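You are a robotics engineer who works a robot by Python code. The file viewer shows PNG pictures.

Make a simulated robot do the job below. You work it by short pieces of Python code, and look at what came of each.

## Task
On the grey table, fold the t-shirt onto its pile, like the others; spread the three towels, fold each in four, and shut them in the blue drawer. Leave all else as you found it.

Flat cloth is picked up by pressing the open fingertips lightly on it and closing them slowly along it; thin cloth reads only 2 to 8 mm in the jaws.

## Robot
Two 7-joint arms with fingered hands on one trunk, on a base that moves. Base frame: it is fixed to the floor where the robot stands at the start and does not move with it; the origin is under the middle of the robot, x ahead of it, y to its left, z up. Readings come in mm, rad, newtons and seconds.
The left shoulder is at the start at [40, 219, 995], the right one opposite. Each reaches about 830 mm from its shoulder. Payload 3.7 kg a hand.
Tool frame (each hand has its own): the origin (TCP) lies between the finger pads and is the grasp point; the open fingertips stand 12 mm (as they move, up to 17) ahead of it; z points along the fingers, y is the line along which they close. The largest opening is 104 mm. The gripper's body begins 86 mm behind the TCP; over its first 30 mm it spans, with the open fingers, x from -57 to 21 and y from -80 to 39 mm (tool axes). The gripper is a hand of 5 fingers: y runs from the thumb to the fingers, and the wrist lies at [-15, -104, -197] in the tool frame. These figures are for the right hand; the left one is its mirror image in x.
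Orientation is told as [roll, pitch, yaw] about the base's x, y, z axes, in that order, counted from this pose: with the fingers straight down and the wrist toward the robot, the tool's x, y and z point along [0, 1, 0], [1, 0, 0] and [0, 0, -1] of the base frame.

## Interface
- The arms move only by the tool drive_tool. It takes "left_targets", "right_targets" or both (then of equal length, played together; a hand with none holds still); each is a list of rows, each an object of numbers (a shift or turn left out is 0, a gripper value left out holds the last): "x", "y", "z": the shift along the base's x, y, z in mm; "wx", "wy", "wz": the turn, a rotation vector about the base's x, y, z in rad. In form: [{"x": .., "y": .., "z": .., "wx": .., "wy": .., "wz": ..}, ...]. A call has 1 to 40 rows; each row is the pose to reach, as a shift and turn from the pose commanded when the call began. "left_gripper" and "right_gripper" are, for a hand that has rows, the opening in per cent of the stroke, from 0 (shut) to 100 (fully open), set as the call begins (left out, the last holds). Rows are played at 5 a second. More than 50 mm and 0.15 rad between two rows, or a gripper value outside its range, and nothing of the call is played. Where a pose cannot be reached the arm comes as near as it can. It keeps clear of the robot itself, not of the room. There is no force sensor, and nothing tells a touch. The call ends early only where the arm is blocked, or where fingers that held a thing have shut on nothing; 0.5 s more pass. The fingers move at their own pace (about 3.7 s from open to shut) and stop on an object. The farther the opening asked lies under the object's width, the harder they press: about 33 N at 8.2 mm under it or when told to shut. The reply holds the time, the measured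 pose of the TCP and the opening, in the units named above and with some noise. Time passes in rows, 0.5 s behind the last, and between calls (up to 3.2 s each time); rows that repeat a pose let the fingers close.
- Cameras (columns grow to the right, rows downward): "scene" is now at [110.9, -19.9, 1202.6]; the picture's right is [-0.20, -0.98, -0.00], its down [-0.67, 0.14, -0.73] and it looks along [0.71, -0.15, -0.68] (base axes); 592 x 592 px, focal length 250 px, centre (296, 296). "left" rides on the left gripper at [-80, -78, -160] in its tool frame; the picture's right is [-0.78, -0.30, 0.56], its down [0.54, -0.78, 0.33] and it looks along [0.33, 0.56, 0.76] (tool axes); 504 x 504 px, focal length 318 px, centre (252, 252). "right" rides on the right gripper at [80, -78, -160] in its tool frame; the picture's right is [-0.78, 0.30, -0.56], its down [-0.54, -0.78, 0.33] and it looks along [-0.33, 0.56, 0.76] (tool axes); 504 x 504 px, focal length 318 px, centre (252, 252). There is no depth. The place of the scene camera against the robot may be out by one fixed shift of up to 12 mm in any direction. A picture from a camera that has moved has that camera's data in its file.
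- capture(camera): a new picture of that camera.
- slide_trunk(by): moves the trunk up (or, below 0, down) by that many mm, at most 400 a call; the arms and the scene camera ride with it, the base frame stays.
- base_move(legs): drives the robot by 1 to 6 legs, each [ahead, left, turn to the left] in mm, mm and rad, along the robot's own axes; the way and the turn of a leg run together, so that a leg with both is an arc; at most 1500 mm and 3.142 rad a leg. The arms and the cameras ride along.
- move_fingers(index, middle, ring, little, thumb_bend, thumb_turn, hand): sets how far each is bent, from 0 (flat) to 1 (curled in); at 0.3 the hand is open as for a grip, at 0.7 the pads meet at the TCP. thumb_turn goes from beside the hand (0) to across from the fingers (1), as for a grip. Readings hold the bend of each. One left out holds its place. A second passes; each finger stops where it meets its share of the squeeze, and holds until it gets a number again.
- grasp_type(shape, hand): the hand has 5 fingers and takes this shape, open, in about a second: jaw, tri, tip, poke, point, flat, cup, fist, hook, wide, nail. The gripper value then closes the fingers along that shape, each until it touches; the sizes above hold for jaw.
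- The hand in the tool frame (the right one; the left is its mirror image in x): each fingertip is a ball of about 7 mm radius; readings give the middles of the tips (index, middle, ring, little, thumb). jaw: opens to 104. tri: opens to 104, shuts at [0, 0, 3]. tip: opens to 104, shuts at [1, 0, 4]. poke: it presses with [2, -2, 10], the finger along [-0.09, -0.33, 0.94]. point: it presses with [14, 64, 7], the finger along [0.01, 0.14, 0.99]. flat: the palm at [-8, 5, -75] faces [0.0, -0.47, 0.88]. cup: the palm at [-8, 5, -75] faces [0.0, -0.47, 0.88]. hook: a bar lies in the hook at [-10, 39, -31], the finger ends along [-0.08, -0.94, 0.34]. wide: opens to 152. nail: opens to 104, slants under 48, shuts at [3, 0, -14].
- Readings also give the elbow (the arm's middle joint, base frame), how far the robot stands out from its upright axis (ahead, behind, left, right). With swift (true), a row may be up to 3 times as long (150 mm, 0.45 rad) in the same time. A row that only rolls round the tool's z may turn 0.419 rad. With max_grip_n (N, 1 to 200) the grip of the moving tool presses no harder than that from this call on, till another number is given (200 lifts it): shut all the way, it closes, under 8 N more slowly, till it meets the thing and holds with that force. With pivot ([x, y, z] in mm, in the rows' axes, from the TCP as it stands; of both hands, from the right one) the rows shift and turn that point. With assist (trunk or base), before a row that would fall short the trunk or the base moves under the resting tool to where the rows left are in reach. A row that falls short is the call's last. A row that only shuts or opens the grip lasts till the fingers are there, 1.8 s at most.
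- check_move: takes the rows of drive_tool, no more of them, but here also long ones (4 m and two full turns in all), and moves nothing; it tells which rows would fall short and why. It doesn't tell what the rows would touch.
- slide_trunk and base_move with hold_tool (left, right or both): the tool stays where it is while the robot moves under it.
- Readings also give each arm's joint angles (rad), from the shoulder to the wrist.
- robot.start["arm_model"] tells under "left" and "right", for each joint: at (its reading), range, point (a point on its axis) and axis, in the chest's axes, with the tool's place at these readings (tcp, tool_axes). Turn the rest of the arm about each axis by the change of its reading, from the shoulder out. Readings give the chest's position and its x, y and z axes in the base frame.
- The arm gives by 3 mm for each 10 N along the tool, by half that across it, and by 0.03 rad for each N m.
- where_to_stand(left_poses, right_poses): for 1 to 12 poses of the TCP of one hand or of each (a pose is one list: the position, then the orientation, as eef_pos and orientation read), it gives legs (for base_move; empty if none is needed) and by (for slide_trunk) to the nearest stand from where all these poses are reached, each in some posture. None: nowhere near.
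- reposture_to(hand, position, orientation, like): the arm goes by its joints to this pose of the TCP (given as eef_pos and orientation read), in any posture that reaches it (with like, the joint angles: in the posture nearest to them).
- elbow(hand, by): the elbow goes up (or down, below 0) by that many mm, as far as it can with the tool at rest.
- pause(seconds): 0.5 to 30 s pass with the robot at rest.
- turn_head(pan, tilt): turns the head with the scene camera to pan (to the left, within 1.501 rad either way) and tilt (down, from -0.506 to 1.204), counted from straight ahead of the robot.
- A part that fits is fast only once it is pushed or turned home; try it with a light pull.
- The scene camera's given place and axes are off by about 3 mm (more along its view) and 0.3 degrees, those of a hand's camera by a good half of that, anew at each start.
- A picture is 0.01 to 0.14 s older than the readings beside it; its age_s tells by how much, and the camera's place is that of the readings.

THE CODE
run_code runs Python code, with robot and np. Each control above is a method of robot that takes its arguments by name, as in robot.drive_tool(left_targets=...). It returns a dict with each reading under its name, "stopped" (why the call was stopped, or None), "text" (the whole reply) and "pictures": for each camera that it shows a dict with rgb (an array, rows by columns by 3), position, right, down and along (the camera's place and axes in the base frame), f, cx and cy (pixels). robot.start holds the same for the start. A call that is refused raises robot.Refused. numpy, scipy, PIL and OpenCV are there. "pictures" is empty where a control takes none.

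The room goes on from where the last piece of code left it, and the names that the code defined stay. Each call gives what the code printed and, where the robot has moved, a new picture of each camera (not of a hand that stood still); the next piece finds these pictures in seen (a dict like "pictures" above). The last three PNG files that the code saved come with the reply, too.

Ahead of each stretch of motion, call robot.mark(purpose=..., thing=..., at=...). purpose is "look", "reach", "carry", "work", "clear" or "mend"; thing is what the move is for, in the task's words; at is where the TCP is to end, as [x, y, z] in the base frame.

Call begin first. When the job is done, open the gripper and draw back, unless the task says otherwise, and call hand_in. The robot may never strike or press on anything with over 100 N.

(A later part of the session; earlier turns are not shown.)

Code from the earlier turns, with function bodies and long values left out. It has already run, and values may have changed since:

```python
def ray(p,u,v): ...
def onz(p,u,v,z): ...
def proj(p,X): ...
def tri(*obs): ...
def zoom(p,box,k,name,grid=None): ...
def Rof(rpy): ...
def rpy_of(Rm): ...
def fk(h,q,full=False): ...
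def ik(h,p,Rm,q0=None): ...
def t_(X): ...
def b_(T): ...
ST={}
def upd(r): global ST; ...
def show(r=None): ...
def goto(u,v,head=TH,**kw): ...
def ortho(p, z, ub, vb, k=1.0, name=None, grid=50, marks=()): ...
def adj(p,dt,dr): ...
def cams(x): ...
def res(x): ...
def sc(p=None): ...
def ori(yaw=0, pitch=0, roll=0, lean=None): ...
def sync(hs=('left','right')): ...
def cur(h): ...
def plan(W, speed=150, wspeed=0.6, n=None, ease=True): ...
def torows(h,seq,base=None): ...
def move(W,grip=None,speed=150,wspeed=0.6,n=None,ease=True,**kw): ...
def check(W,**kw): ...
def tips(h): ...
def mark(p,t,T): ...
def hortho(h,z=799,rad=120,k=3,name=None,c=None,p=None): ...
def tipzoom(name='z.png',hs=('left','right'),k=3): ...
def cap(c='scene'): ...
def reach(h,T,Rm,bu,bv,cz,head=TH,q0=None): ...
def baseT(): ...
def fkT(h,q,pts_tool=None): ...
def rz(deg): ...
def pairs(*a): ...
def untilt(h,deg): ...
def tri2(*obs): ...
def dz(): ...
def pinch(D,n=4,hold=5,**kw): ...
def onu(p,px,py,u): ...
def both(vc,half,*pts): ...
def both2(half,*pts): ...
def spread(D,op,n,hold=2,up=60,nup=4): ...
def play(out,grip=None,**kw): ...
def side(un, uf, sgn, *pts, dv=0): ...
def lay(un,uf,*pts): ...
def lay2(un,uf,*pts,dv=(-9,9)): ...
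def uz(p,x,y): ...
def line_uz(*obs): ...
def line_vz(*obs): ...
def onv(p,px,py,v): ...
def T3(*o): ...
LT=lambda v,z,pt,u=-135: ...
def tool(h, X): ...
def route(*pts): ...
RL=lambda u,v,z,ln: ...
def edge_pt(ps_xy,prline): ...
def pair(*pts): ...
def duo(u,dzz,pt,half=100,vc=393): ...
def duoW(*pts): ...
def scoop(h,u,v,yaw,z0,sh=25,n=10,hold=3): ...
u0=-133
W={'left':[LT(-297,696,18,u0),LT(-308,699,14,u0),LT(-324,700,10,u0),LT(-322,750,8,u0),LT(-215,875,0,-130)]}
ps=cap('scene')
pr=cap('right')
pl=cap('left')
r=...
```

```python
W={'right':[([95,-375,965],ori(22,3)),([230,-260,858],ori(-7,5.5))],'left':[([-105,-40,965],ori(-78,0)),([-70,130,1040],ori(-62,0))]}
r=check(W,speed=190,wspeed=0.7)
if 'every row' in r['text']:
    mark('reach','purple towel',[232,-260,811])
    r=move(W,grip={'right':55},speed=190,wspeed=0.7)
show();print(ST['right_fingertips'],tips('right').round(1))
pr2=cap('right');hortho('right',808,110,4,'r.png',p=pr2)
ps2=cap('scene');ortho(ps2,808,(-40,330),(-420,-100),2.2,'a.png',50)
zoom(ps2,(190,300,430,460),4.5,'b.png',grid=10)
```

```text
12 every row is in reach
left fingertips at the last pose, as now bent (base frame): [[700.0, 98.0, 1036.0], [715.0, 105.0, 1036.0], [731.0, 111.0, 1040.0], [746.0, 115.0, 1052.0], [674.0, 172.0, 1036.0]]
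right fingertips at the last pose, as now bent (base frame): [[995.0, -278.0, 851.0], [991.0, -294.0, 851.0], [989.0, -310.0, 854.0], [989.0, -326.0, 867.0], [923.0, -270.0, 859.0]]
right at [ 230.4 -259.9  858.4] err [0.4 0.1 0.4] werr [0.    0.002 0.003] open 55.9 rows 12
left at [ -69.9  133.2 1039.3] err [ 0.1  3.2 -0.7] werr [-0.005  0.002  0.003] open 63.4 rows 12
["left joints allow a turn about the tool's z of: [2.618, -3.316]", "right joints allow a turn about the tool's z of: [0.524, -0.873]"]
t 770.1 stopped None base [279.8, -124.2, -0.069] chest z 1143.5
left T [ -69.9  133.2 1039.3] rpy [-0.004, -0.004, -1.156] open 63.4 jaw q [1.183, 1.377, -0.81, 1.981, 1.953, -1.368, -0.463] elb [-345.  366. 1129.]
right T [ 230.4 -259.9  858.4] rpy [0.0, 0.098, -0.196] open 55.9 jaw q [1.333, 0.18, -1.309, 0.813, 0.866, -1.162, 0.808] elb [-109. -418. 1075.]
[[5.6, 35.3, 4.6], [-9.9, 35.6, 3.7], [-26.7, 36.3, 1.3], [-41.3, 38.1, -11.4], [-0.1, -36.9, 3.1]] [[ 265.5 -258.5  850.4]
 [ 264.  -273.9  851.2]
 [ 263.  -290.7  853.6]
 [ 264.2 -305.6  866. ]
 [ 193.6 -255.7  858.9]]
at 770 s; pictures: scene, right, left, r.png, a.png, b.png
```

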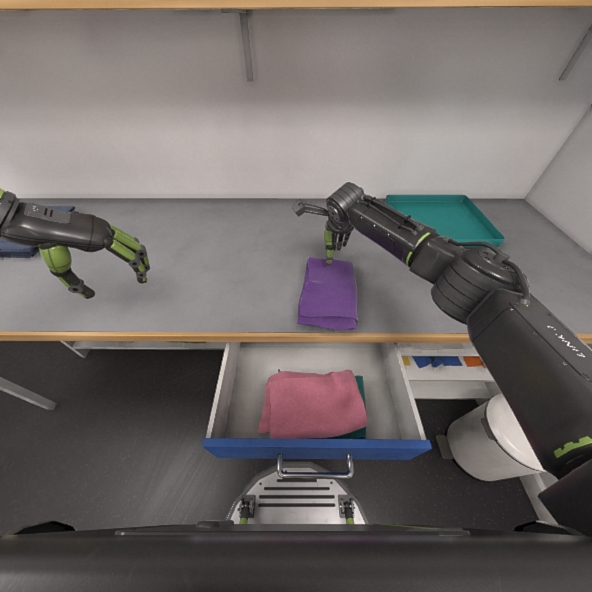

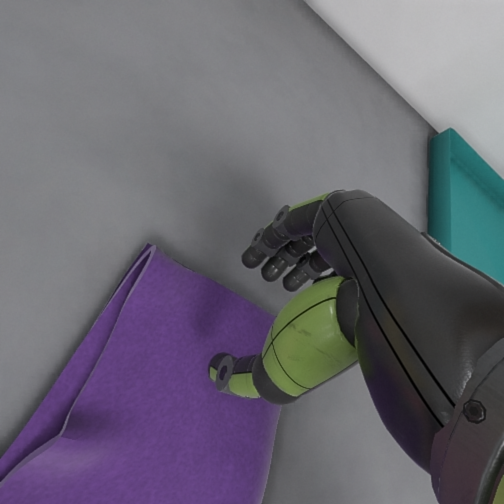

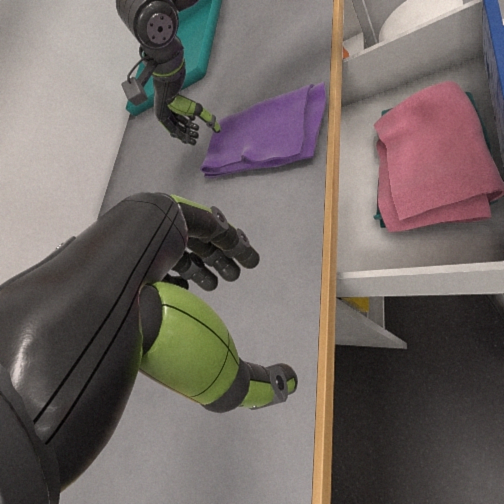

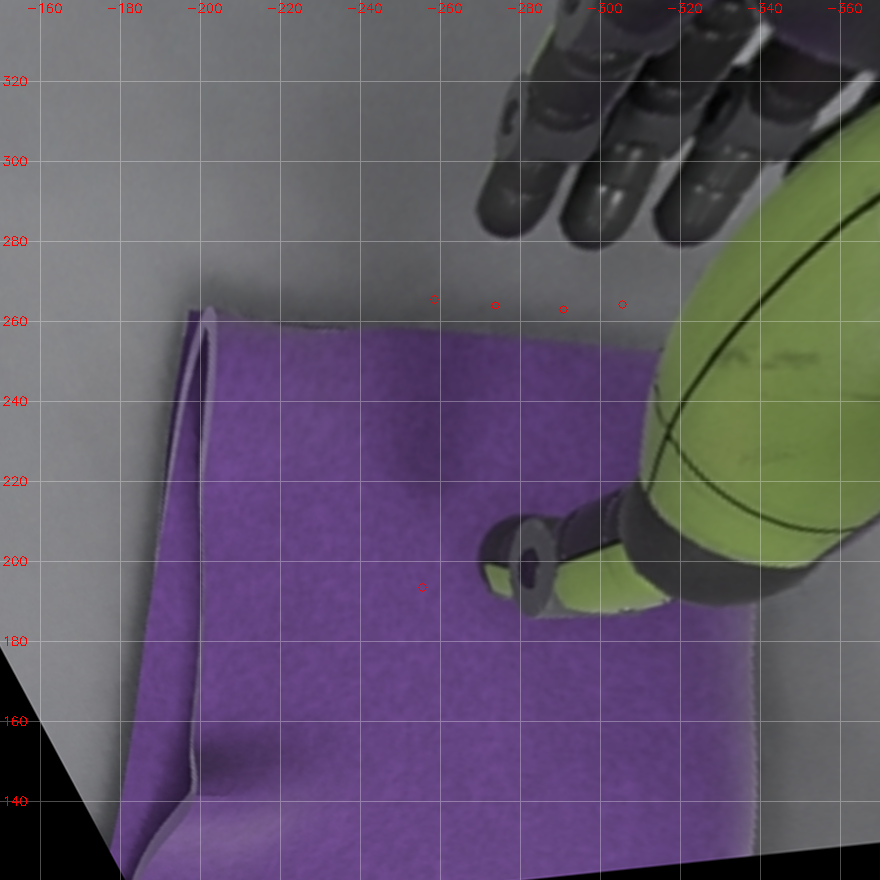

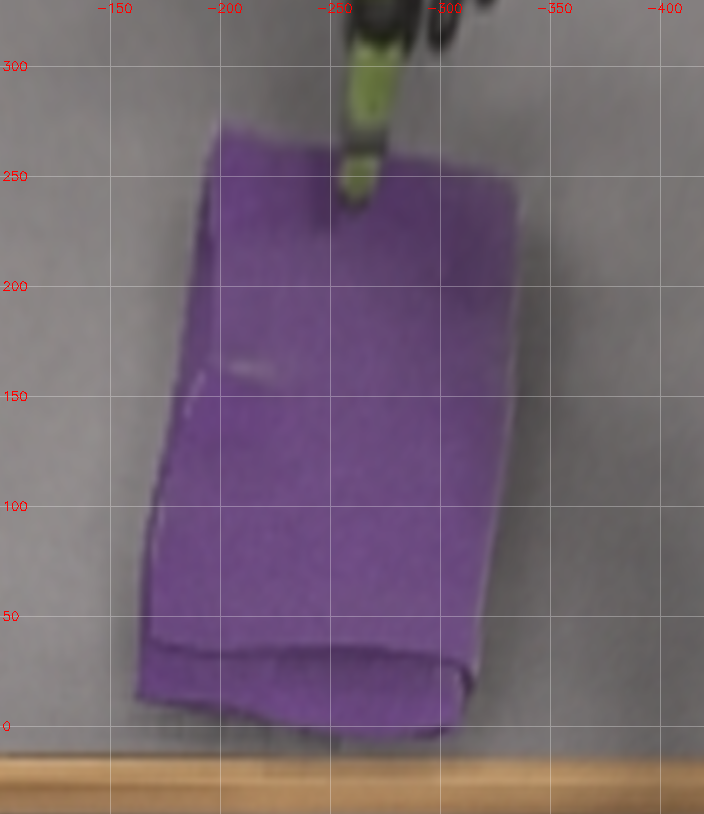

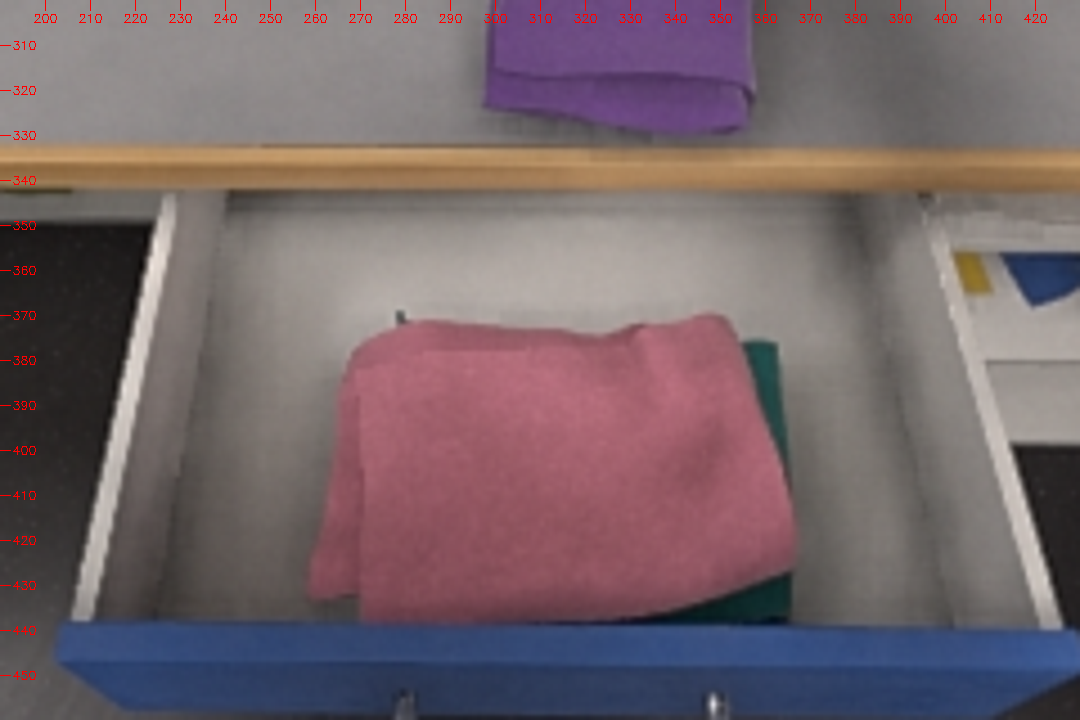

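```python
r=move({'right':[([234.5,-262,836],ori(-6,5.5)),([234.5,-262,811],ori(-6,5.5))]},speed=[80,35])
d=dz();print(d,tips('right').round(1))
zoom(cap('right'),(80,190,360,450),3,'a.png')
if 1.5<=d[1]<=6:
    r=scoop('right',234.5,-262,-6,811,sh=22)
    print(dz(),ST['right_fingertips'])
    zoom(cap('right'),(80,190,360,450),3,'b.png')
zoom(cap('left'),(150,70,340,200),5,'c.png')
```

```text
right at [ 234.7 -261.4  814.9] err [0.2 0.6 3.9] werr [ 0.     0.003 -0.003] open 56.1 rows 5
["right joints allow a turn about the tool's z of: [0.349, -0.698]"]
[np.float64(-0.7), np.float64(3.9)] [[ 269.8 -259.6  806.8]
 [ 268.5 -275.   807.7]
 [ 267.6 -291.8  810. ]
 [ 269.1 -306.7  822.5]
 [ 197.9 -257.5  815.5]]
right at [ 213.  -258.9  814.7] err [0.4 0.8 3.2] werr [-0.002  0.003  0.   ] open 0.0 rows 13
["right joints allow a turn about the tool's z of: [0.524, -0.698]"]
[np.float64(-0.8), np.float64(3.2)] [[5.7, -1.1, 3.3], [-11.3, -1.2, 3.9], [-27.0, -0.2, 0.1], [-42.9, 1.1, -11.9], [0.9, -21.0, 2.2]]
at 775 s; pictures: scene, right, a.png, b.png, c.png
```

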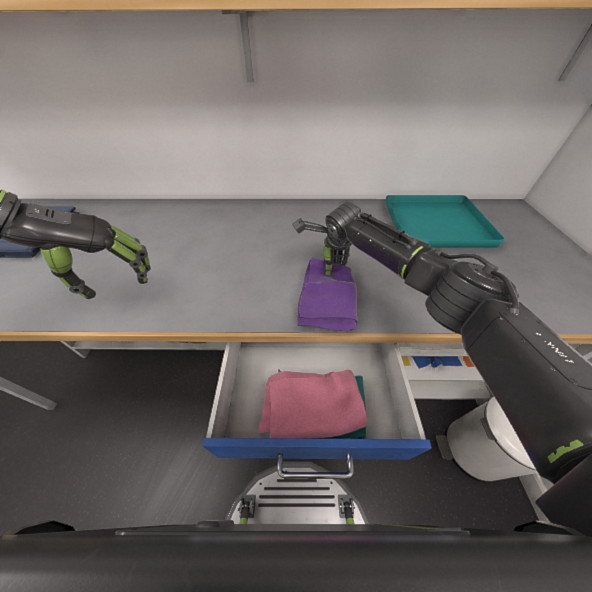

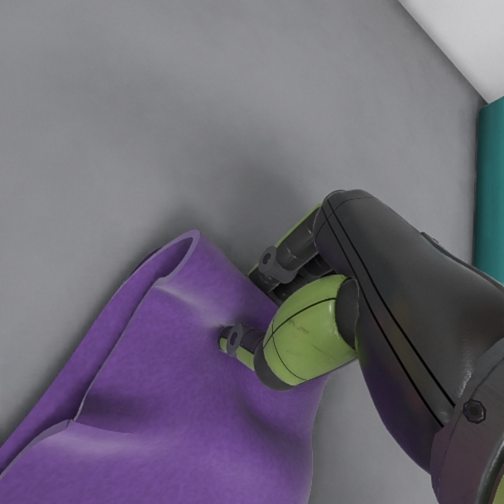

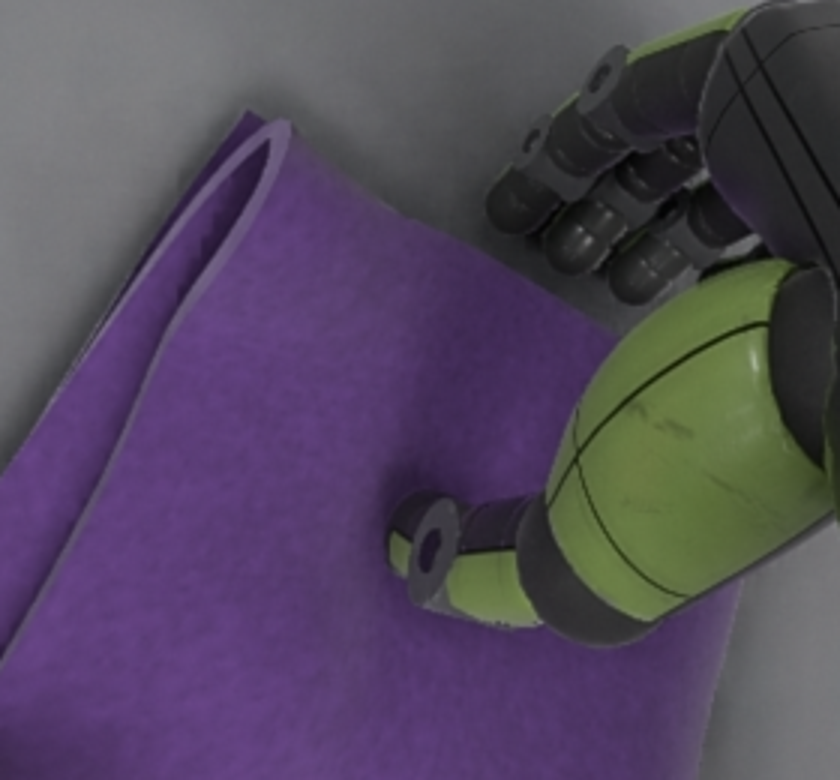

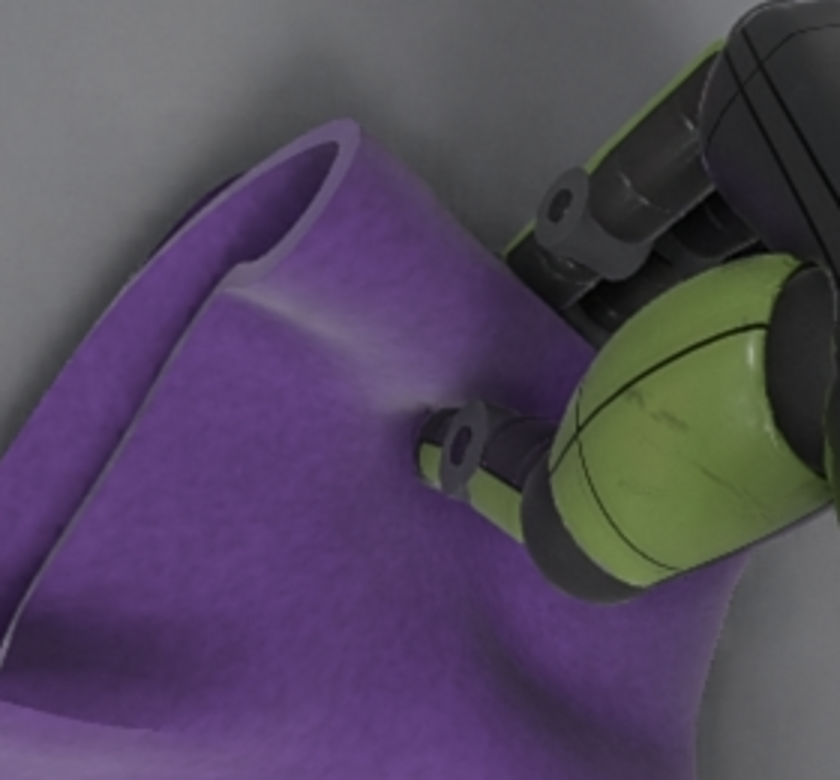

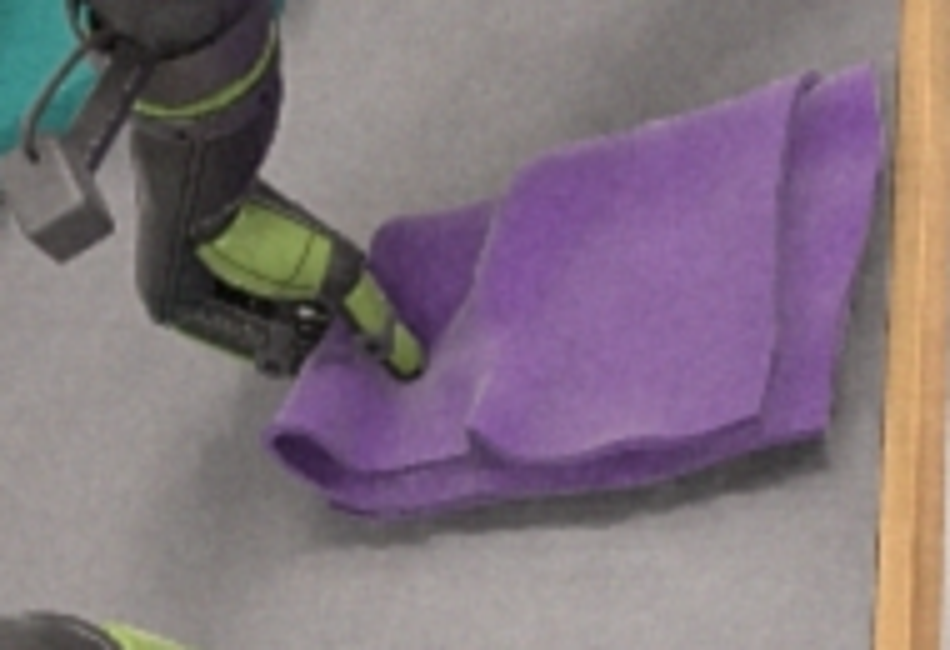

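```python
mark('carry','purple towel',[-135,-130,715])
r=move({'right':[([206,-259,850],ori(-6,6)),([172,-256,922],ori(-6,3))]},speed=[60,110])
print(ST['right_fingertips'])
pl=cap('left');zoom(pl,(150,20,340,200),5,'c.png')
```

```text
right at [ 171.6 -255.9  922.7] err [-0.4  0.1  0.7] werr [-0.    -0.     0.002] open 0.0 rows 7
["right joints allow a turn about the tool's z of: [1.222, -1.571]"]
[[6.1, 0.0, 3.0], [-12.3, -0.2, 5.5], [-27.0, -0.2, 0.1], [-42.9, 1.1, -11.9], [1.4, -19.3, 2.4]]
at 777 s; pictures: scene, right, c.png
```

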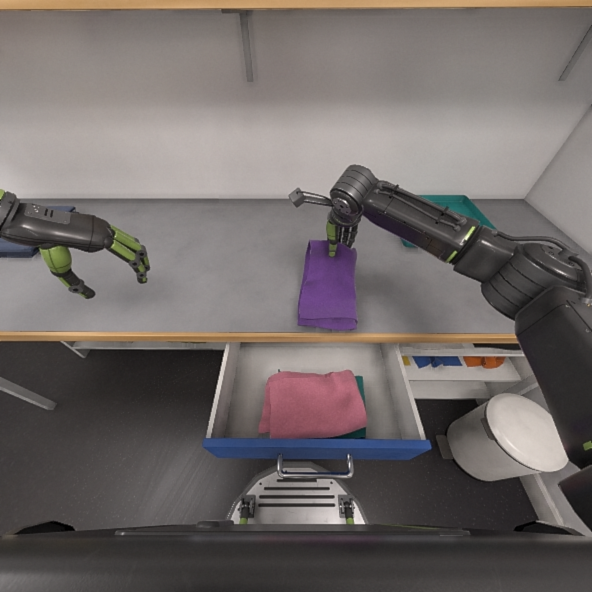

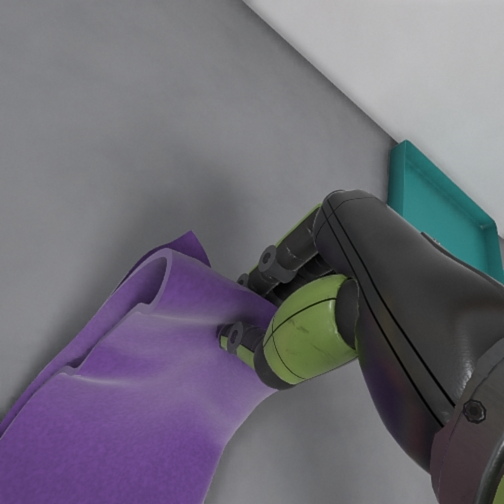

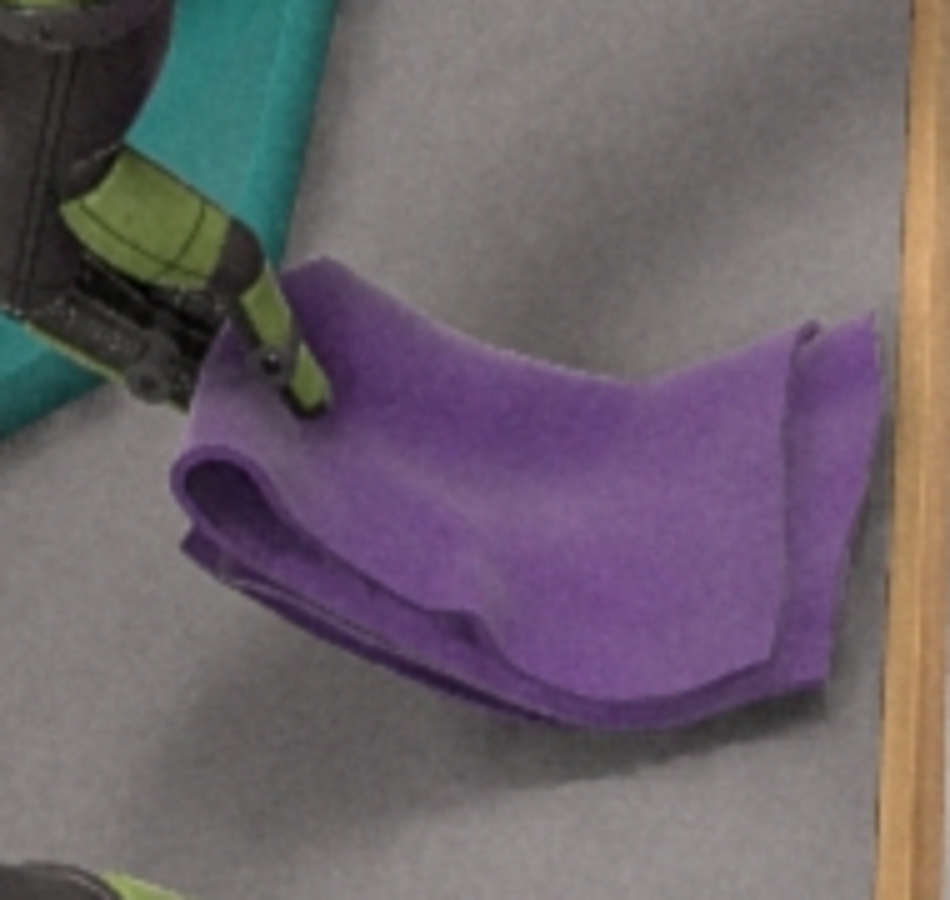

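```python
RTt=lambda v,z,pt,u=-135:([u,v,z],ori(90,pt))
W={'right':[([122,-252,985],ori(-5,0)),([80,-252,1030],ori(0,0)),([-20,-285,1033],ori(45,2)),RTt(-325,1025,4,-128),RTt(-335,945,4,-133)]}
rest=[RTt(-345,870,9),RTt(-300,845,13),RTt(-230,815,16),RTt(-160,760,18),RTt(-125,715,18)]
sp=[110,110,130,130,100]
r=check({'right':W['right']+rest},speed=120)
if 'every row' in r['text']:
    r=move(W,speed=sp,wspeed=0.65)
show();print(ST['right_fingertips'])
ps=cap('scene');pr=cap('right');pl=cap('left')
zoom(ps,(260,280,480,460),4.5,'a.png',grid=10);zoom(pl,(340,0,504,200),5,'b.png',grid=10)
```

```text
37 every row is in reach
right fingertips at the last pose, as now bent (base frame): [[600.0, -115.0, 712.0], [618.0, -117.0, 710.0], [634.0, -116.0, 715.0], [649.0, -113.0, 726.0], [604.0, -133.0, 719.0]]
right at [-132.8 -335.9  945.3] err [ 0.2 -0.9  0.3] werr [-0.001 -0.     0.   ] open 0.0 rows 25
["right joints allow a turn about the tool's z of: [0.698, -3.142]"]
t 782.6 stopped None base [279.8, -124.2, -0.069] chest z 1144.9
left T [ -70.5  132.1 1039.3] rpy [-0.004, -0.002, -1.156] open 63.4 jaw q [1.18, 1.375, -0.812, 1.979, 1.951, -1.365, -0.466] elb [-345.  365. 1129.]
right T [-132.8 -335.9  945.3] rpy [0.0, 0.071, 1.494] open 0.0 jaw q [1.096, 1.147, -1.004, 2.243, 1.792, -1.292, -0.541] elb [-281. -662. 1088.]
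[[6.2, 1.6, 3.8], [-11.2, -2.7, 3.7], [-27.0, -0.2, 0.1], [-42.9, 1.1, -11.9], [8.9, -16.2, 1.7]]
at 785 s; pictures: scene, right, a.png, b.png
```

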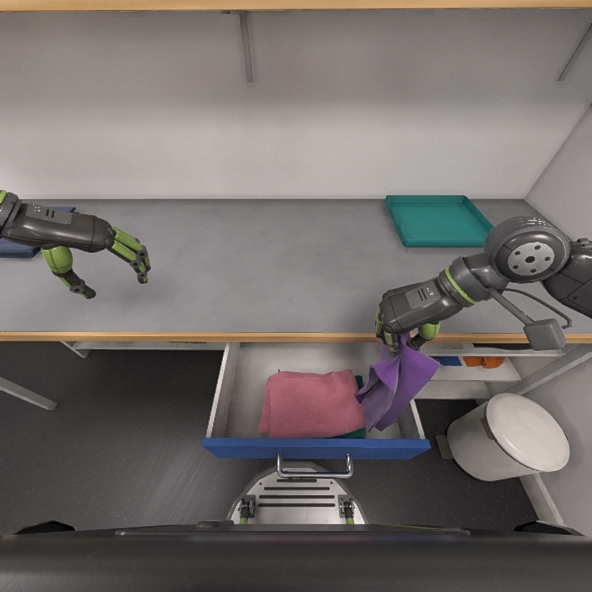

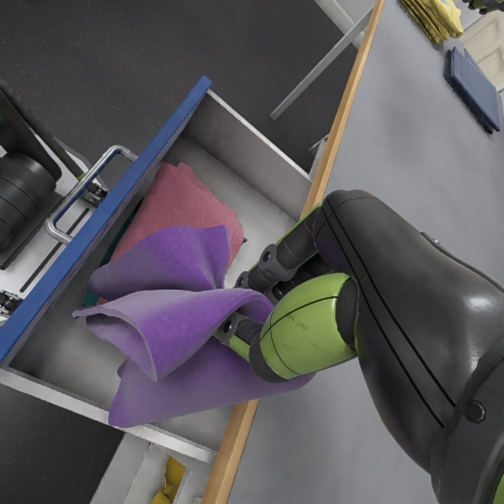

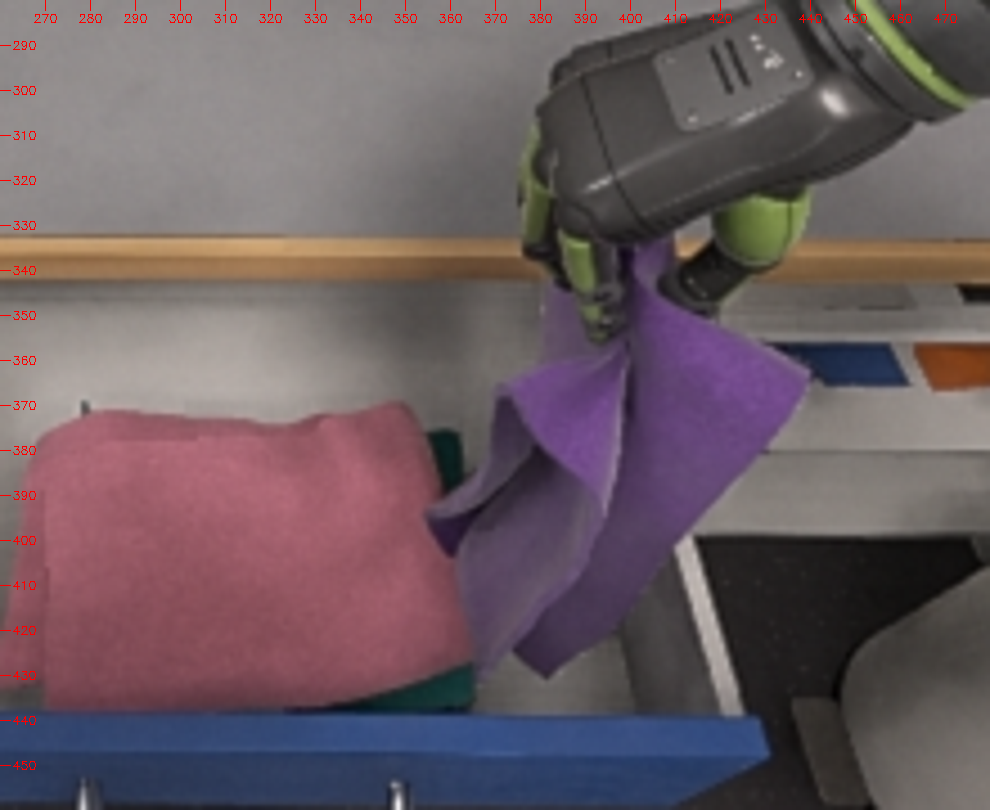

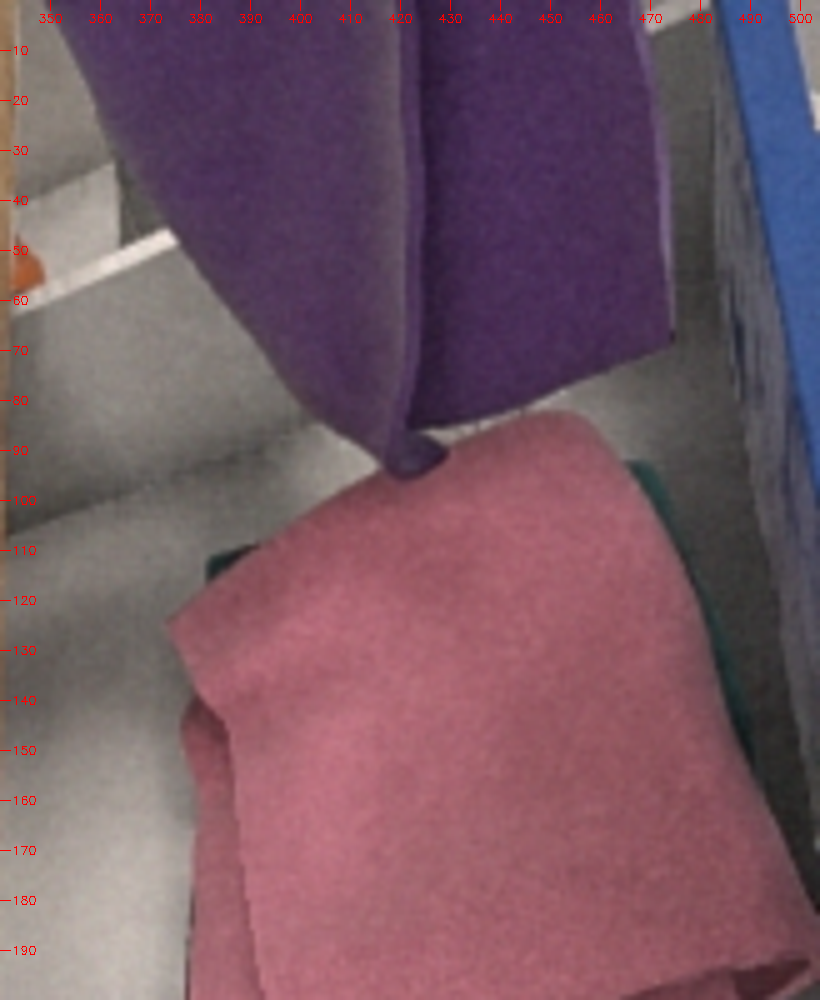

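```python
zoom(pr,(60,200,330,440),3.7,'a.png',grid=20)
print('upper crease corner',T3((ps,440,363),(pr,157,380)))
print('lower crease corner',T3((ps,372,366),(pr,227,226)))
print('lower crease corner b',T3((ps,394,395),(pr,92,285)))
print('lower bottom corner',T3((ps,355,395),(pl,423,94)))
print('2nd bottom corner',T3((ps,366,432),(pl,474,68)),T3((ps,366,432),(pl,474,68),(pr,75,313)))
print('top bottom corner',T3((ps,382,430),(pr,75,313)))
for X in ([-110,-290,740],[-210,-330,740],[-60,-390,740]): print(X,proj(pr,b_(X)).round(),proj(ps,b_(X)).round(),proj(pl,b_(X)).round())
zoom(ps,(345,325,450,440),9,'b.png',grid=10)
```

```text
upper crease corner (array([-168., -391.,  960.]), [1.2, 1.2])
lower crease corner (array([-164., -288.,  938.]), [0.4, 0.4])
lower crease corner b (array([-202., -342.,  876.]), [12.4, 12.4])
lower bottom corner (array([-141., -298.,  724.]), [5.3, 5.3])
2nd bottom corner (array([-217., -312.,  724.]), [1.2, 1.2]) (array([-213., -333.,  695.]), [14.0, 8.6, 10.6])
top bottom corner (array([-211., -348.,  724.]), [0.9, 0.9])
[-110, -290, 740] [185. 308.] [350. 382.] [398.  97.]
[-210, -330, 740] [ 87. 296.] [375. 427.] [466.  54.]
[-60, -390, 740] [183. 409.] [387. 363.] [367.  66.]
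at 785 s; pictures: a.png, b.png
```

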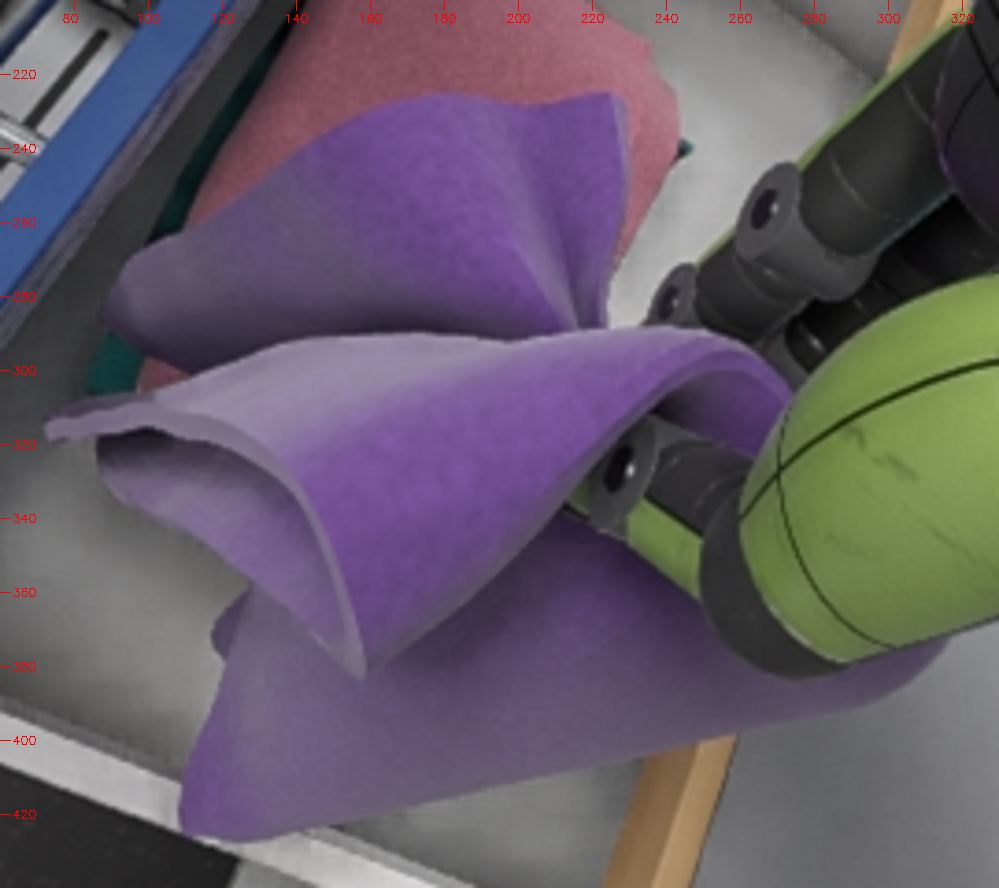

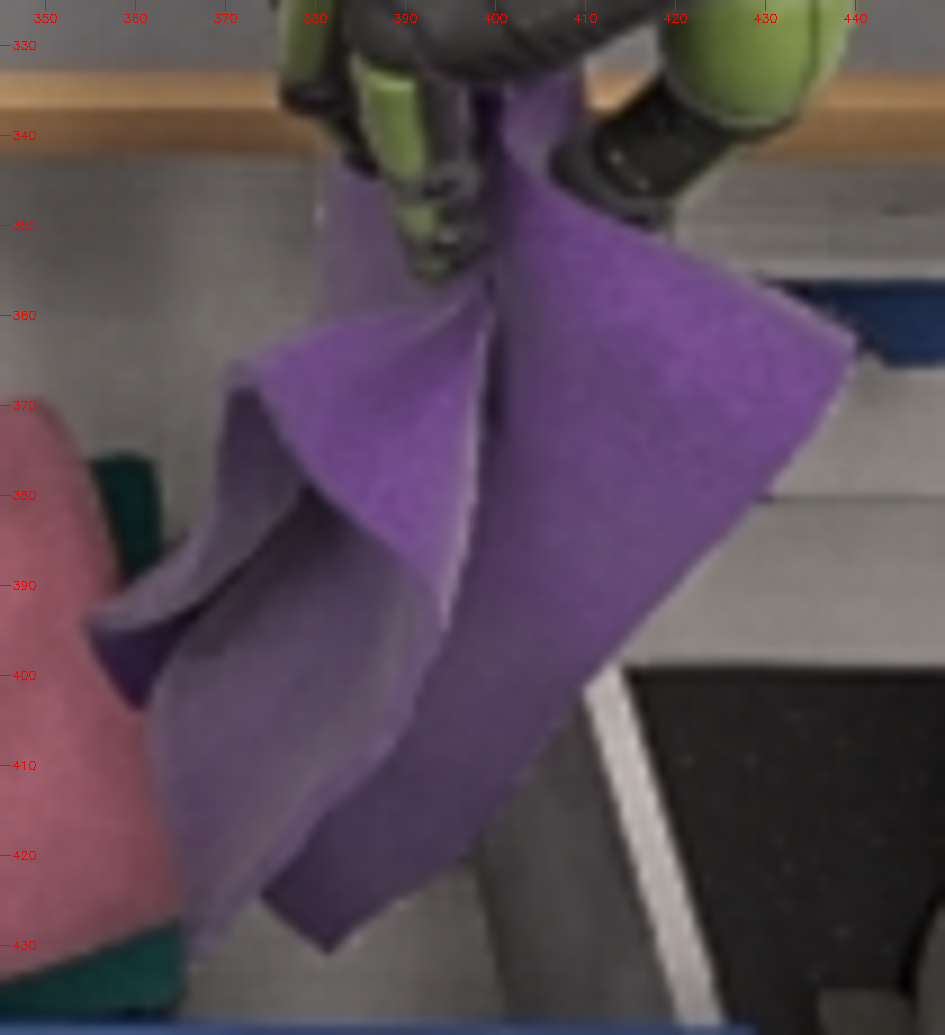

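```python
u1=-132
W={'right':[RTt(-316,936,3,u1),RTt(-320,920,4,u1),RTt(-368,916,8,u1),RTt(-370,886,10,u1),RTt(-320,880,12,u1),RTt(-272,862,14,u1)]}
r=check(W,speed=80)
if 'every row' in r['text']:
    r=move(W,speed=[60,50,70,60,75,80])
print(ST['right_fingertips'])
ps=cap('scene');pr=cap('right');pl=cap('left')
zoom(ps,(240,300,440,460),5,'a.png',grid=10);zoom(pl,(340,0,504,240),4.2,'b.png',grid=10)
```

```text
14 every row is in reach
right fingertips at the last pose, as now bent (base frame): [[592.0, -260.0, 858.0], [609.0, -266.0, 859.0], [626.0, -263.0, 862.0], [641.0, -260.0, 874.0], [587.0, -276.0, 864.0]]
right at [-131.8 -271.8  862.9] err [0.2 0.2 0.9] werr [ 0.001  0.002 -0.   ] open 0.0 rows 16
["right joints allow a turn about the tool's z of: [1.396, -3.316]"]
[[6.2, 1.6, 3.8], [-11.2, -3.4, 3.3], [-27.0, -0.2, 0.1], [-42.9, 1.1, -11.9], [8.8, -17.1, 2.9]]
at 789 s; pictures: scene, right, a.png, b.png
```

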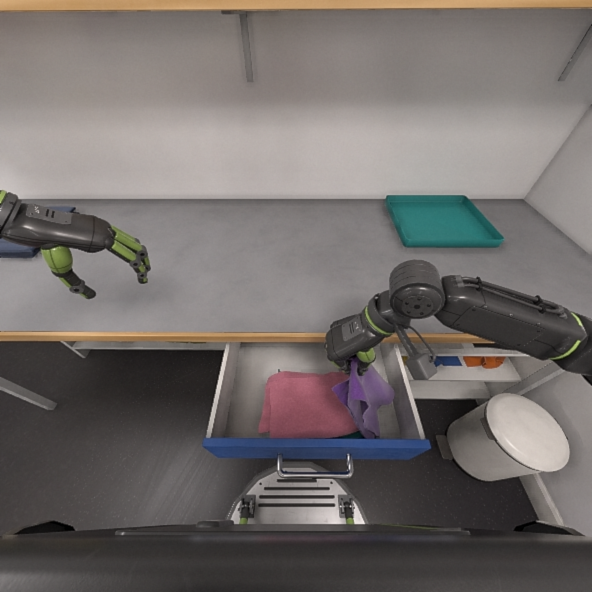

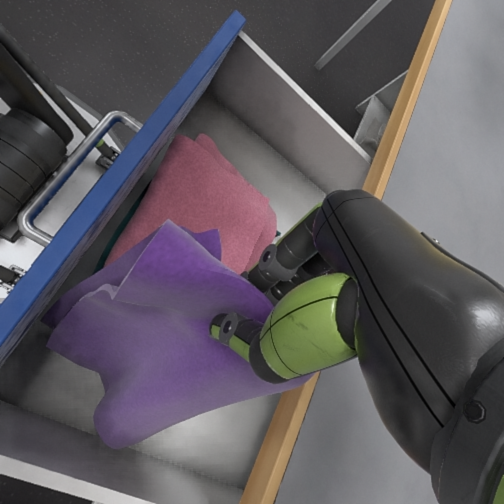

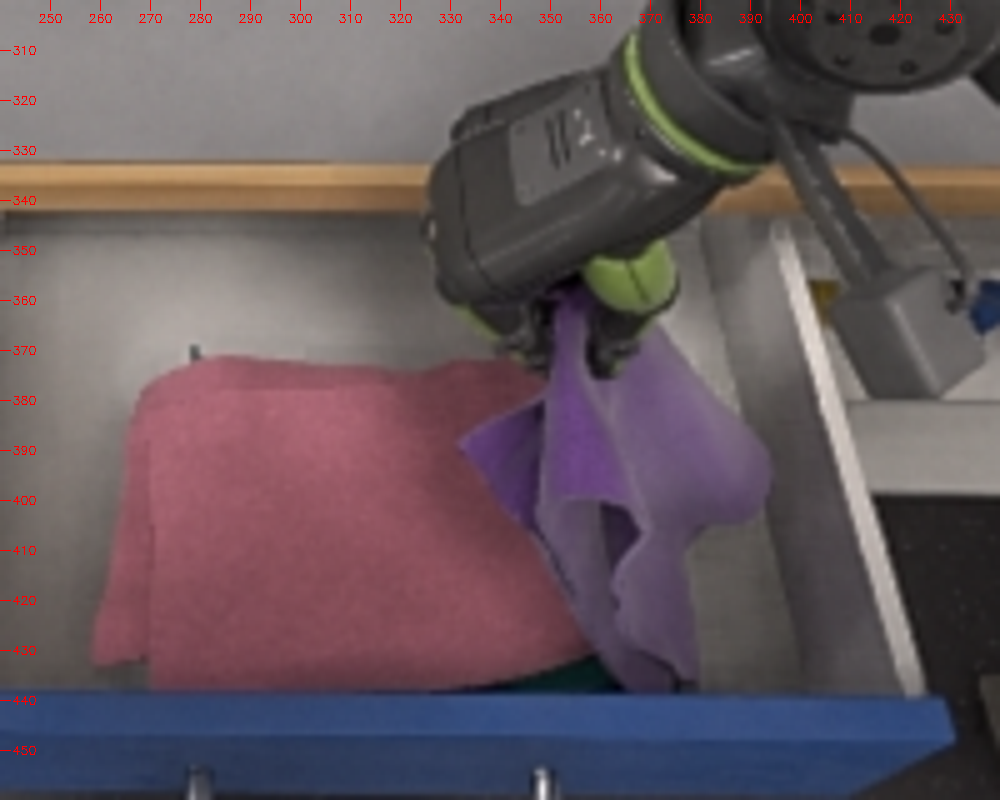

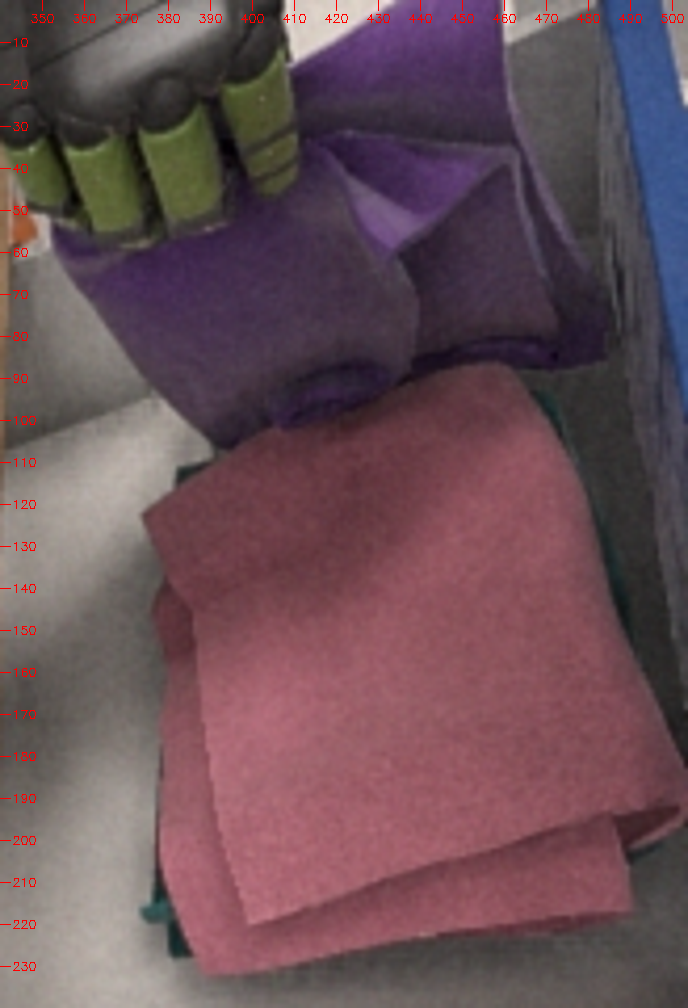

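```python
W={'right':[RTt(-225,836,16,u1),RTt(-178,790,17,u1),RTt(-146,745,18,u1),RTt(-134,716,18,u1)]}
r=check(W,speed=80)
if 'every row' in r['text']:
    r=move(W,speed=[80,80,75,55])
print(dz(),ST['right_fingertips'])
ps=cap('scene');pr=cap('right');pl=cap('left')
zoom(ps,(220,310,420,460),5,'a.png',grid=10);zoom(pl,(340,20,504,250),4.2,'b.png',grid=10)
```

```text
13 every row is in reach
right fingertips at the last pose, as now bent (base frame): [[602.0, -122.0, 712.0], [619.0, -128.0, 714.0], [636.0, -125.0, 716.0], [651.0, -122.0, 727.0], [598.0, -139.0, 720.0]]
right at [-131.7 -133.5  716.1] err [0.3 0.5 0.1] werr [-0.004 -0.     0.002] open 0.0 rows 15
["right joints allow a turn about the tool's z of: [1.92, -2.094]"]
[np.float64(-0.8), np.float64(0.1)] [[6.2, 1.6, 3.8], [-11.2, -3.4, 3.3], [-27.0, -0.2, 0.1], [-42.9, 1.1, -11.9], [8.1, -17.7, 1.7]]
at 794 s; pictures: scene, right, a.png, b.png
```

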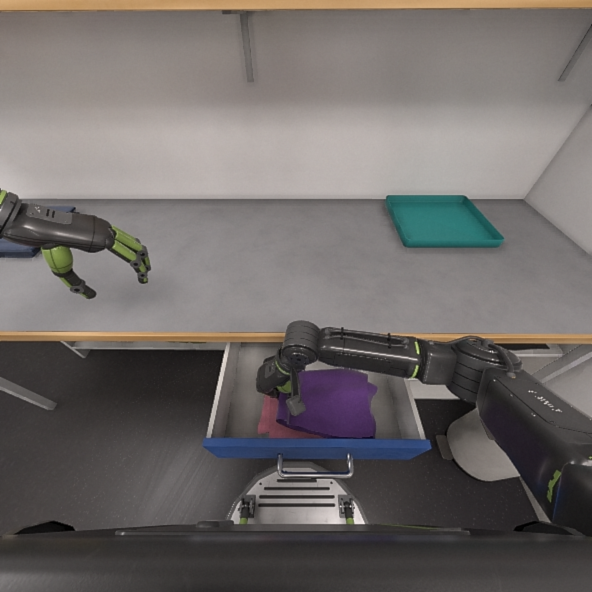

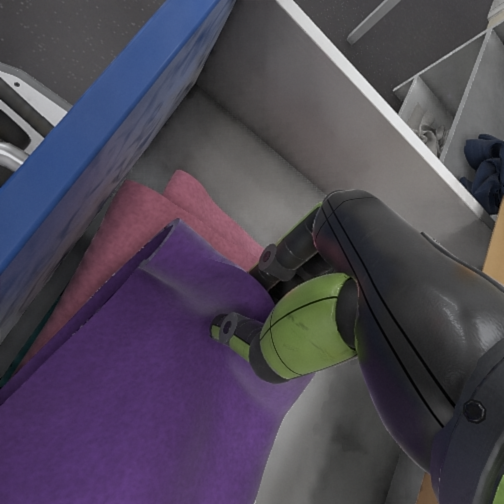

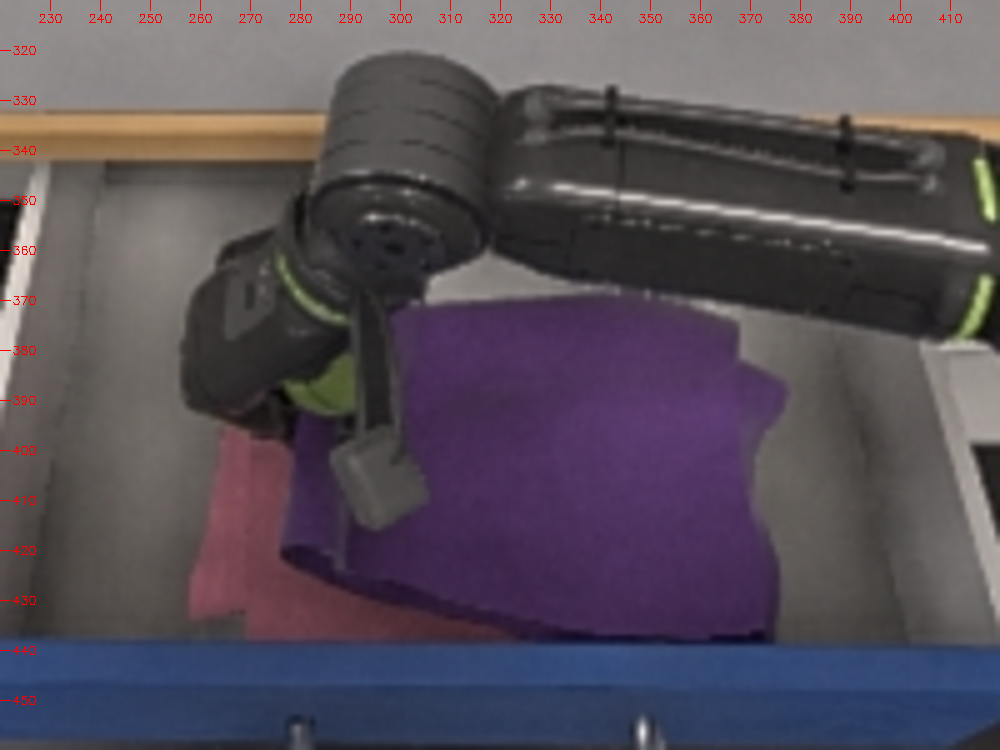

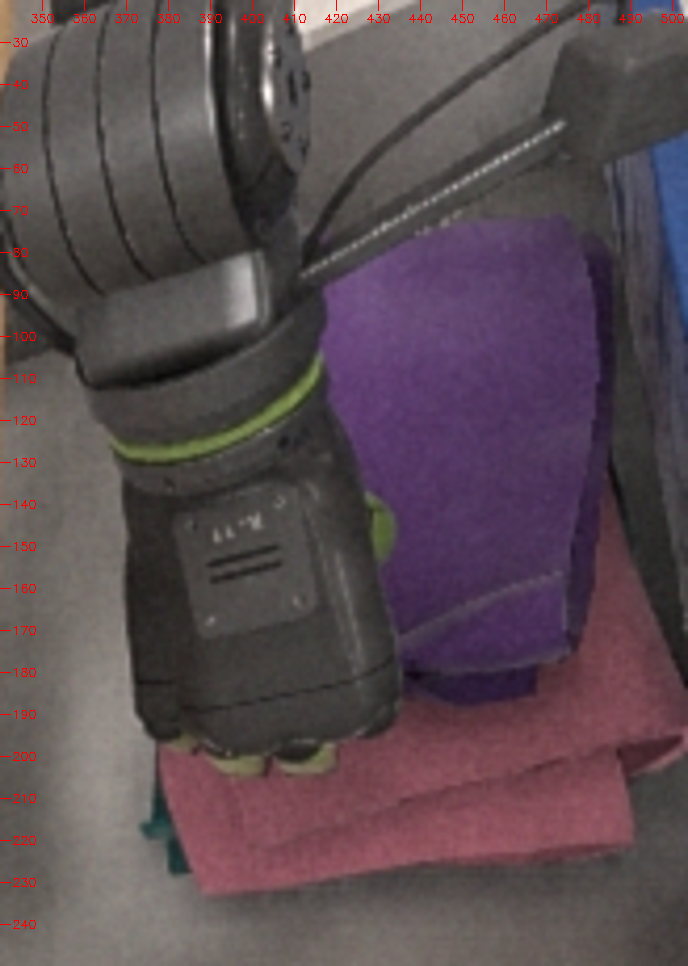

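```python
r=move({'right':[RTt(-120,712,18,u1)]},speed=35)
mark('clear','purple towel',[-130,-200,880])
W={'right':[RTt(-119,713,18,u1),RTt(-108,714,14,u1),RTt(-92,713,10,u1),RTt(-94,765,8,u1),RTt(-200,880,0,-130)]}
r=check(W,speed=[1.4,16,22,90,170])
if 'every row' in r['text']:
    r=move(W,grip={'right':60},speed=[1.4,16,22,90,170])
ps=cap('scene');pr=cap('right');pl=cap('left')
zoom(ps,(220,310,420,460),5,'a.png',grid=10);zoom(pl,(340,20,504,250),4.2,'b.png',grid=10)
hortho('right',700,230,2,'r.png',p=pr,c=[-130,-200])
```

```text
right at [-132.2 -119.7  712.7] err [-0.2  0.3  0.7] werr [-0.006  0.002  0.002] open 0.0 rows 3
["right joints allow a turn about the tool's z of: [1.745, -1.92]"]
20 every row is in reach
right fingertips at the last pose, as now bent (base frame): [[599.0, -187.0, 876.0], [616.0, -193.0, 877.0], [633.0, -191.0, 880.0], [648.0, -192.0, 892.0], [596.0, -206.0, 878.0]]
right at [-129.9 -200.6  880.7] err [ 0.1 -0.6  0.7] werr [-0.003 -0.007 -0.004] open 62.3 rows 20
["right joints allow a turn about the tool's z of: [2.618, -3.316]"]
at 801 s; pictures: scene, right, a.png, b.png, r.png
```

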